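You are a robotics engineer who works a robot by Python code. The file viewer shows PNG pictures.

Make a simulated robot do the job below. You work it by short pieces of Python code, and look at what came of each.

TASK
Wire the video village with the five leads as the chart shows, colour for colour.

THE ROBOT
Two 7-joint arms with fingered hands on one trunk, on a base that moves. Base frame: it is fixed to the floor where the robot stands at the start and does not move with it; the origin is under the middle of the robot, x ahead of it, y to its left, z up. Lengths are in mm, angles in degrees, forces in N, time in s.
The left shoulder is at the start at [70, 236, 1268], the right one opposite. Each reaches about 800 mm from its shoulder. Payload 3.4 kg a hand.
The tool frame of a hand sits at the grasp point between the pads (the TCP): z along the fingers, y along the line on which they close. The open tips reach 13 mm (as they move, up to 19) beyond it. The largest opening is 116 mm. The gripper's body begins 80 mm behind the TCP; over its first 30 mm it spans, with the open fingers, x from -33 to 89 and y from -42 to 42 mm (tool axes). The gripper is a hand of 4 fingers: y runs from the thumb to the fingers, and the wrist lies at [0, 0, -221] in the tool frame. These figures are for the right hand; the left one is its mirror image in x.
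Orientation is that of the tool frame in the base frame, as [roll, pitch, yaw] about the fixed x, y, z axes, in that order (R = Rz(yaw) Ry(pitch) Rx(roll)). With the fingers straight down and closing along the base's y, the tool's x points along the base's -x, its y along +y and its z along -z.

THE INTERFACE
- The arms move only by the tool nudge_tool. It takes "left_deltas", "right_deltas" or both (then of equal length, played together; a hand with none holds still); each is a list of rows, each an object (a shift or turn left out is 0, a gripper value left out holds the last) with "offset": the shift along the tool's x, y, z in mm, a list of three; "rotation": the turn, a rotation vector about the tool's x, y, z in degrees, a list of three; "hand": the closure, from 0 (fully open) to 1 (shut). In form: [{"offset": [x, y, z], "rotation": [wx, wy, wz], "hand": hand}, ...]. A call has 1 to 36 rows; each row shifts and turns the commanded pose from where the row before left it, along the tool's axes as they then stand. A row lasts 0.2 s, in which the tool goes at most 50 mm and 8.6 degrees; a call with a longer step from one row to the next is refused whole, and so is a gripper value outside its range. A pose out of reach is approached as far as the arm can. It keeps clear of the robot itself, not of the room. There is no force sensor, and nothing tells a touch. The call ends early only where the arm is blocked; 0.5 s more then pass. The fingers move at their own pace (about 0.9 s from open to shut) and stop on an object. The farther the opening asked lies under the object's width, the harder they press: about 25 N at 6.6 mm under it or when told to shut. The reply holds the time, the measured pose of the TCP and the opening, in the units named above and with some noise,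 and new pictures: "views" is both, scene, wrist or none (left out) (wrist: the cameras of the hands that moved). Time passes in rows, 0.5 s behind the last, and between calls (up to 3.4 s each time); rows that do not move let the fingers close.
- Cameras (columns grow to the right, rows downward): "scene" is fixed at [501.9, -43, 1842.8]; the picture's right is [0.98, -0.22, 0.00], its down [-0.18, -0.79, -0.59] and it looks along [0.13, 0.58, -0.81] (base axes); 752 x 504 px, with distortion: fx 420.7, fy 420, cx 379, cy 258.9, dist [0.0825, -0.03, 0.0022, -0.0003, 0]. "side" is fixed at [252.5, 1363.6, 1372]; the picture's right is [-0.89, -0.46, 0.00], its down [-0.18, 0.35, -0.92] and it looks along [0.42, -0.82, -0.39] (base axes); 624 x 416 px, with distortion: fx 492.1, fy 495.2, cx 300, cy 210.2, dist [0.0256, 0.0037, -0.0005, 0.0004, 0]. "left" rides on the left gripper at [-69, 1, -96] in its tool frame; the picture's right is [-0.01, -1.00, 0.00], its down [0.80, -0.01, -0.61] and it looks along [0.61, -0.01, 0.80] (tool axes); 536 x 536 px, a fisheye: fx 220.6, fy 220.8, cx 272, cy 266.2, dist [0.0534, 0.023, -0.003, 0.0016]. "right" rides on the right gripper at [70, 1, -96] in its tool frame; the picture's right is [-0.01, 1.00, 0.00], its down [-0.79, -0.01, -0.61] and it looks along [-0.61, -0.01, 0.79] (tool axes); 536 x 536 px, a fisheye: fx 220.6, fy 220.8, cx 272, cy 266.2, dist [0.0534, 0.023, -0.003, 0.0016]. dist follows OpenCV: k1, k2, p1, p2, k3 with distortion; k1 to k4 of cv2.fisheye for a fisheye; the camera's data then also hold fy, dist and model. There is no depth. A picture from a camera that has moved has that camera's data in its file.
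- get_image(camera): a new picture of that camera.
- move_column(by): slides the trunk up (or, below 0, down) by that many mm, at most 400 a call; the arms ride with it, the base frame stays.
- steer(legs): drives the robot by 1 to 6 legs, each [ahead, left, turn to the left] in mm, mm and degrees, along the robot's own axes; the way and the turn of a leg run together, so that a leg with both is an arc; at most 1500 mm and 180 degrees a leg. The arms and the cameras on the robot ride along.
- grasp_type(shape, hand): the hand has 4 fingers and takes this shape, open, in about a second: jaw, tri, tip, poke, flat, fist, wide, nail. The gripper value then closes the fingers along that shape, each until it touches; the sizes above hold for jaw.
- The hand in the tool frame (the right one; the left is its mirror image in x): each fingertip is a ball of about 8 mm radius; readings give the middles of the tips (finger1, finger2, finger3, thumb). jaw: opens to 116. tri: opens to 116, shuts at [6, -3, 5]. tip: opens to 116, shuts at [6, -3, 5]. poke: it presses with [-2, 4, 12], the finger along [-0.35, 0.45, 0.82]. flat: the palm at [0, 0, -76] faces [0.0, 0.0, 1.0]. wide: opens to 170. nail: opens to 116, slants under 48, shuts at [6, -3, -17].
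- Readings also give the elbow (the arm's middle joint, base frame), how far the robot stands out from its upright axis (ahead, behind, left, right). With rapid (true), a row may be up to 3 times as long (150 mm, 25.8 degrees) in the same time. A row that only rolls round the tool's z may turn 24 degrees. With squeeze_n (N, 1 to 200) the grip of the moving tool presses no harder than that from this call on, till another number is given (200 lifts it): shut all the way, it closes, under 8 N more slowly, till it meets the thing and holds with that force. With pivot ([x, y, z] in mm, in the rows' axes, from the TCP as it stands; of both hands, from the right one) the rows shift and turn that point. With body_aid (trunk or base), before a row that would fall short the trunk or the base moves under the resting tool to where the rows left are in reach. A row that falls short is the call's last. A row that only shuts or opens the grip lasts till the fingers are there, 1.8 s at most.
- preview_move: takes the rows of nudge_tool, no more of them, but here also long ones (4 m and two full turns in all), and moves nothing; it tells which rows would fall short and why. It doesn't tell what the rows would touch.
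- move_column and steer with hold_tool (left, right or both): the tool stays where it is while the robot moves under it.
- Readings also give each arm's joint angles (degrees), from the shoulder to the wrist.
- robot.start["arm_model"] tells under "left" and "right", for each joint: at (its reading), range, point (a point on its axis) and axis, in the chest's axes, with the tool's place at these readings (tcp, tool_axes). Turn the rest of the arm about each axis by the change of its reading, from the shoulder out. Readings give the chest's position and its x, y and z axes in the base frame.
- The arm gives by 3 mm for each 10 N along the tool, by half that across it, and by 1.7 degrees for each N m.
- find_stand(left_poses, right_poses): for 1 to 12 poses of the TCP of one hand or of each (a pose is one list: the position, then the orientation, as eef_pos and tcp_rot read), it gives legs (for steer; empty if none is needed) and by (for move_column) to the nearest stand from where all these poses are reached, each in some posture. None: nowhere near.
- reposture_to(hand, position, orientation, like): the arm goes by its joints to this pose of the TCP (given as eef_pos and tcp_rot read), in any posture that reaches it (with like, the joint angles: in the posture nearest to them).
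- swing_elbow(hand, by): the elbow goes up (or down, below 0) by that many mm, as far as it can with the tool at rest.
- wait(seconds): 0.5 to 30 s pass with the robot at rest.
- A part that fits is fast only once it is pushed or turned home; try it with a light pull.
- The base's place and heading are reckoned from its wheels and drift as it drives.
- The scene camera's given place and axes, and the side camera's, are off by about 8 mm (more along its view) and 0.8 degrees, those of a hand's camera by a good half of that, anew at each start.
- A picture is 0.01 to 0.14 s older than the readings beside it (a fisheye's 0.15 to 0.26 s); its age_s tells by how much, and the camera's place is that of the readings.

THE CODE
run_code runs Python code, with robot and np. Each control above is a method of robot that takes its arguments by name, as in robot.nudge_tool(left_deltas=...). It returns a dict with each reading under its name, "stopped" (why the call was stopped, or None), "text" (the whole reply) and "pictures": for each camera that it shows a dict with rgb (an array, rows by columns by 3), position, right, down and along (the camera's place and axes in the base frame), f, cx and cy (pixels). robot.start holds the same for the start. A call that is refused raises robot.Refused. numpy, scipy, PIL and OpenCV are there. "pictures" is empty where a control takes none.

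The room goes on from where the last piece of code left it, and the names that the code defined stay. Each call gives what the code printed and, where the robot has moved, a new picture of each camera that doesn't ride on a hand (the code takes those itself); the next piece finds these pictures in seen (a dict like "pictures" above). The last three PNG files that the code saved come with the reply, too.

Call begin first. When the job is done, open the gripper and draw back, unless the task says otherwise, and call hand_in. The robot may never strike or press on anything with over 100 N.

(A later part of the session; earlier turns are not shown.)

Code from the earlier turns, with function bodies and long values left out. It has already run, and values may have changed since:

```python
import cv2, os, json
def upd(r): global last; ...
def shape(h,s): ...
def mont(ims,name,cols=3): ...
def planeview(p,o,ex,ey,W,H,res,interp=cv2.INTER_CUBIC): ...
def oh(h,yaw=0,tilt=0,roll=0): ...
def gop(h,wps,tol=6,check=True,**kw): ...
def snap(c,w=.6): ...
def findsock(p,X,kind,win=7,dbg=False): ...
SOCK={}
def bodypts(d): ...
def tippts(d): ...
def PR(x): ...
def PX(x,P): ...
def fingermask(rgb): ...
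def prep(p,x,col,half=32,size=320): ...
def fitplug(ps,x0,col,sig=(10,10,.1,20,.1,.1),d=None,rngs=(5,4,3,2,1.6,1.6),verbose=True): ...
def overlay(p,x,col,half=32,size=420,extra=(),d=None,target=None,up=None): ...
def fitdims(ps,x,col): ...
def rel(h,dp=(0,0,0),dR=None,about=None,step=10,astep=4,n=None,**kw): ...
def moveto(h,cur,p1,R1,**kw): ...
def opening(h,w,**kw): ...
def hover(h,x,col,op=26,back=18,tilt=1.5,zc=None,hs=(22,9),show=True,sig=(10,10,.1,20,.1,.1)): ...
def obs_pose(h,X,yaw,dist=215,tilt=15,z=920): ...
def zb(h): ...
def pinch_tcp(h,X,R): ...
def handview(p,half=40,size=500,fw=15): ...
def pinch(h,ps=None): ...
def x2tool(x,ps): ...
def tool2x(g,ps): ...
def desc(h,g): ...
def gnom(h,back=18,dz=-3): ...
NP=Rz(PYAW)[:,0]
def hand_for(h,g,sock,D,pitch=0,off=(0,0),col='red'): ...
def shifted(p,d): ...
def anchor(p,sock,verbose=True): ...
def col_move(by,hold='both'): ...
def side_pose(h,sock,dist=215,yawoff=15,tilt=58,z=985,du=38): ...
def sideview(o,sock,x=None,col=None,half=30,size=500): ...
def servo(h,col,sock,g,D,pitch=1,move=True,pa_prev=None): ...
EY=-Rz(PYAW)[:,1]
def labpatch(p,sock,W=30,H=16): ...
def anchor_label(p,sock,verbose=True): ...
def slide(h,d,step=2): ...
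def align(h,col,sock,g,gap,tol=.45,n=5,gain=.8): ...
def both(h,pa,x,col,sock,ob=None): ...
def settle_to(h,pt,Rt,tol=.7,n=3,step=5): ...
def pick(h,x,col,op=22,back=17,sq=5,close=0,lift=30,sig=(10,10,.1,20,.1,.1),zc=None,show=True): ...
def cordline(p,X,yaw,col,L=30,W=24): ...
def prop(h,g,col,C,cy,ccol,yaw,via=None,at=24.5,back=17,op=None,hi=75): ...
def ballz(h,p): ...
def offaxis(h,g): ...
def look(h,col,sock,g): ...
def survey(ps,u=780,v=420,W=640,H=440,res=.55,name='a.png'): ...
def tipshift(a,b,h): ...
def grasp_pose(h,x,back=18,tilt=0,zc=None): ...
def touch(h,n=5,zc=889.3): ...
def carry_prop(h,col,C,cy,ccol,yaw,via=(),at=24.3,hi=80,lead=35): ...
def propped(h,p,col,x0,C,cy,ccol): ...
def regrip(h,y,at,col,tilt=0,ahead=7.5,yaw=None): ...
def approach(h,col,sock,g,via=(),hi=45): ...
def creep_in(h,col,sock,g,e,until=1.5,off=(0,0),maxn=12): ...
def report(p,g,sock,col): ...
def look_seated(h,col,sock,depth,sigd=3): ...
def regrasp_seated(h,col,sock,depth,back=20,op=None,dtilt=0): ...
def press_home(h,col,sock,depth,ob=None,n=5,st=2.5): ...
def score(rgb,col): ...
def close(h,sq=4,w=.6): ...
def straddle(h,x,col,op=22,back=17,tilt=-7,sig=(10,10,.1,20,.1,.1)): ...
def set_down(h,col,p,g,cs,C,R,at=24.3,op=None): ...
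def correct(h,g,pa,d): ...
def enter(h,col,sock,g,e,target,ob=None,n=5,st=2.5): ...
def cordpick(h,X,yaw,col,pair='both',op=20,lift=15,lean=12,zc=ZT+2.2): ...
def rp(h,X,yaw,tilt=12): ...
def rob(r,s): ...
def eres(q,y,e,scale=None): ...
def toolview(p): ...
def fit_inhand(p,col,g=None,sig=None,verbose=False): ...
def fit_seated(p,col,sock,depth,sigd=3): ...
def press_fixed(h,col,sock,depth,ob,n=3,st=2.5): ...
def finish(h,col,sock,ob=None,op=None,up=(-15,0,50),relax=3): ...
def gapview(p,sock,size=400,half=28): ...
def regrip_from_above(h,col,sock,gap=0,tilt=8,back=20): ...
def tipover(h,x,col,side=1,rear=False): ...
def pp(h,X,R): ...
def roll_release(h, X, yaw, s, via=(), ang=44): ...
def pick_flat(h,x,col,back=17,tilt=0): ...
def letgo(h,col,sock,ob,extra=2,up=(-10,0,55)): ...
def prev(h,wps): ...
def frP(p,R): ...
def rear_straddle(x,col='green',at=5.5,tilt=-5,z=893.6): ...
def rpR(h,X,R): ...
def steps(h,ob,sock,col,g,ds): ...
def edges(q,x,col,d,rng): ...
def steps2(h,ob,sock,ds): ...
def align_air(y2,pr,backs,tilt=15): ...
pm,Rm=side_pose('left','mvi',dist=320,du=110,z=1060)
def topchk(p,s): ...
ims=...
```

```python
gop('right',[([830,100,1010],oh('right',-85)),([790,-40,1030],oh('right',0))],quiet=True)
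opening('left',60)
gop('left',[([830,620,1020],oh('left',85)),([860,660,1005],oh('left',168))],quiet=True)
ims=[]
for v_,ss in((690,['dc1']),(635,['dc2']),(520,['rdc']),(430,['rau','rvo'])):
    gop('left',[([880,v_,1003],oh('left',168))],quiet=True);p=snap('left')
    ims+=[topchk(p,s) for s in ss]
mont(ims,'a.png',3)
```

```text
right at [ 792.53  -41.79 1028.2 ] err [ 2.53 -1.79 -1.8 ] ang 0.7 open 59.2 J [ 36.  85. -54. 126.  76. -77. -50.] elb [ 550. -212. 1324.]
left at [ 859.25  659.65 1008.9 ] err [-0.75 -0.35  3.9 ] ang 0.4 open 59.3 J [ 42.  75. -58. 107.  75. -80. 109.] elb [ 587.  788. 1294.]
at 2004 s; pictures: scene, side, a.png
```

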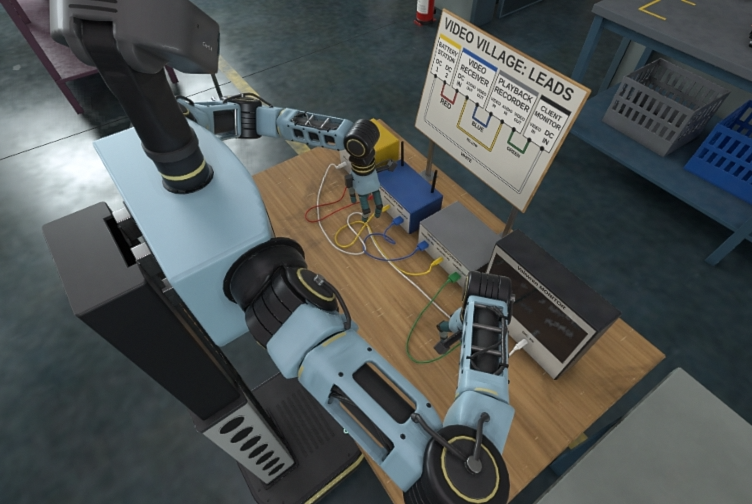

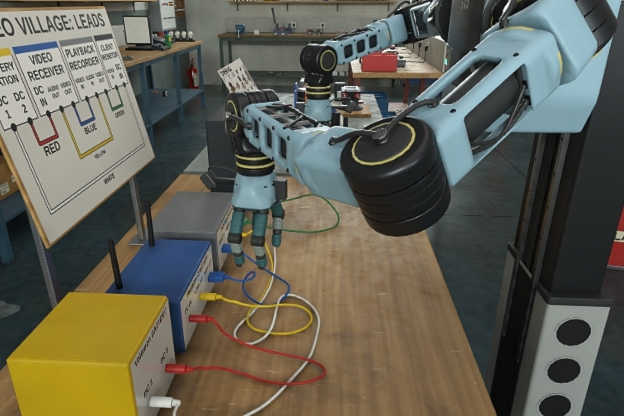

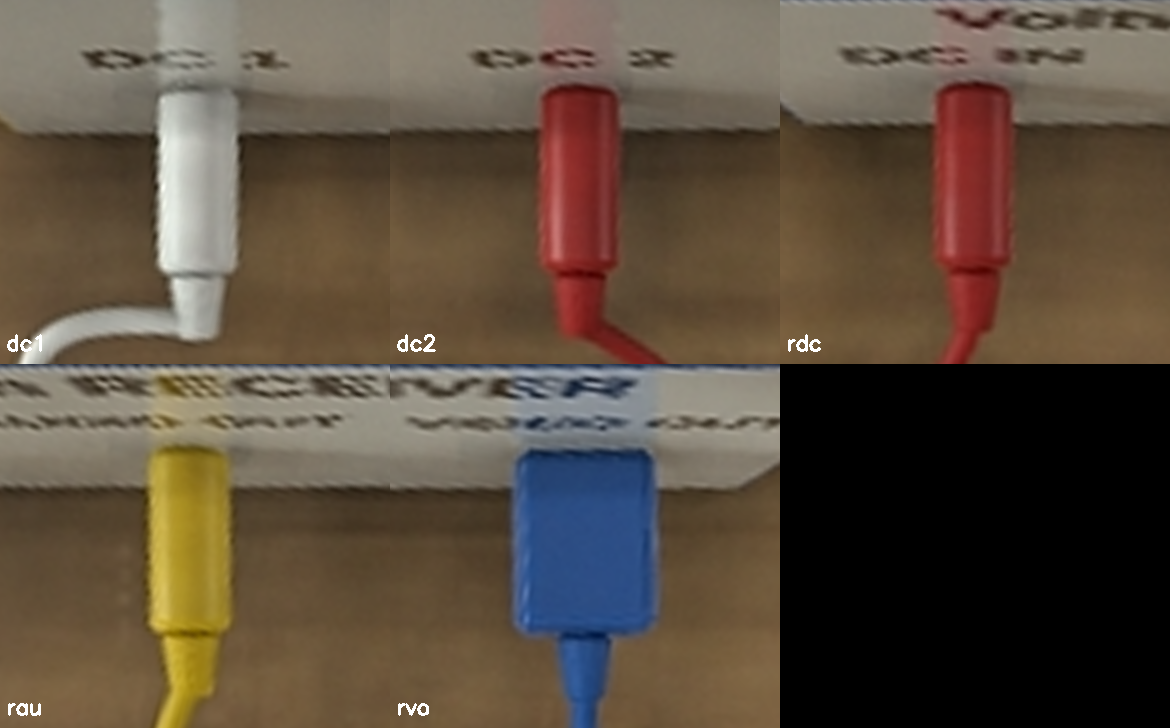

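```python
gop('left',[([840,560,1030],oh('left',85)),([790,680,1070],oh('left',0))],quiet=True)
opening('left',116,squeeze_n=200)
gop('right',[([770,-130,1070],oh('right',0))],quiet=True)
opening('right',116,squeeze_n=200)
upd(robot.wait(seconds=3))
sc=robot.get_image(camera='scene')['pictures']['scene']['rgb'];sd=robot.get_image(camera='side')['pictures']['side']['rgb']
a=cv2.resize(sc[0:220,405:605],None,fx=3.2,fy=3.2,interpolation=cv2.INTER_CUBIC)
b=cv2.resize(sc[130:390,290:570],None,fx=2.7,fy=2.7,interpolation=cv2.INTER_CUBIC)
mont([a,b],'a.png')
```

```text
left at [ 793.29  681.17 1071.3 ] err [3.29 1.17 1.3 ] ang 0.5 open 59.3 J [ 50.  96. -63. 124.  86. -77. -60.] elb [ 520.  806. 1364.]
right at [ 768.31 -127.48 1071.6 ] err [-1.69  2.52  1.6 ] ang 0.4 open 59.2 J [ 41. 104. -58. 124.  90. -70. -67.] elb [ 490. -213. 1395.]
at 2015 s; pictures: scene, side, a.png
```

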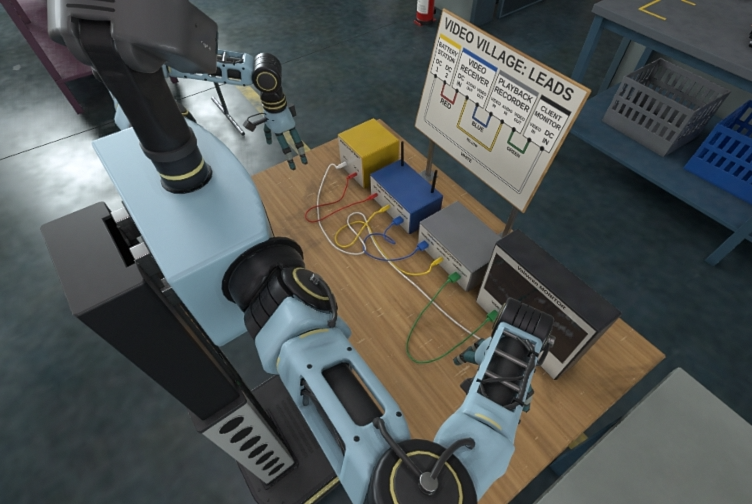

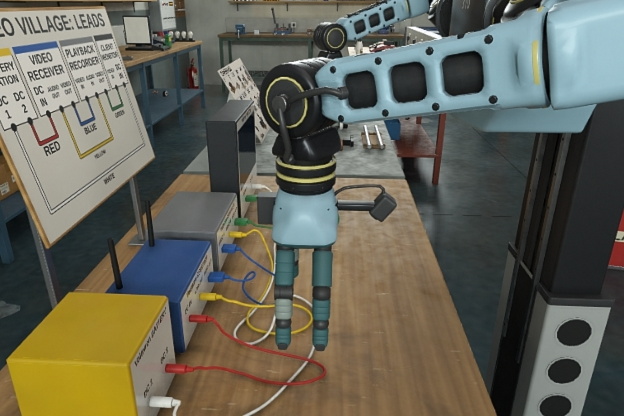

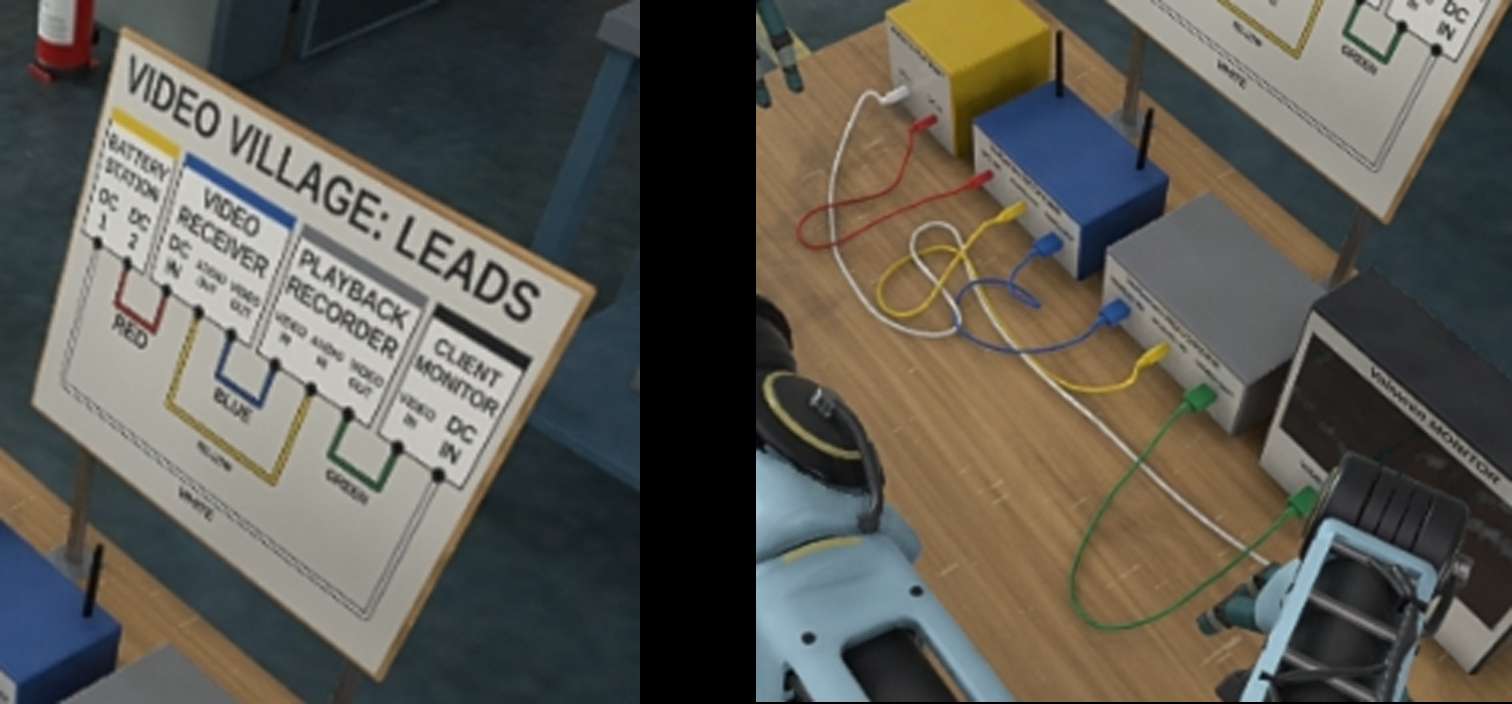

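Request:
hand_in()

```text
Handed in.
```

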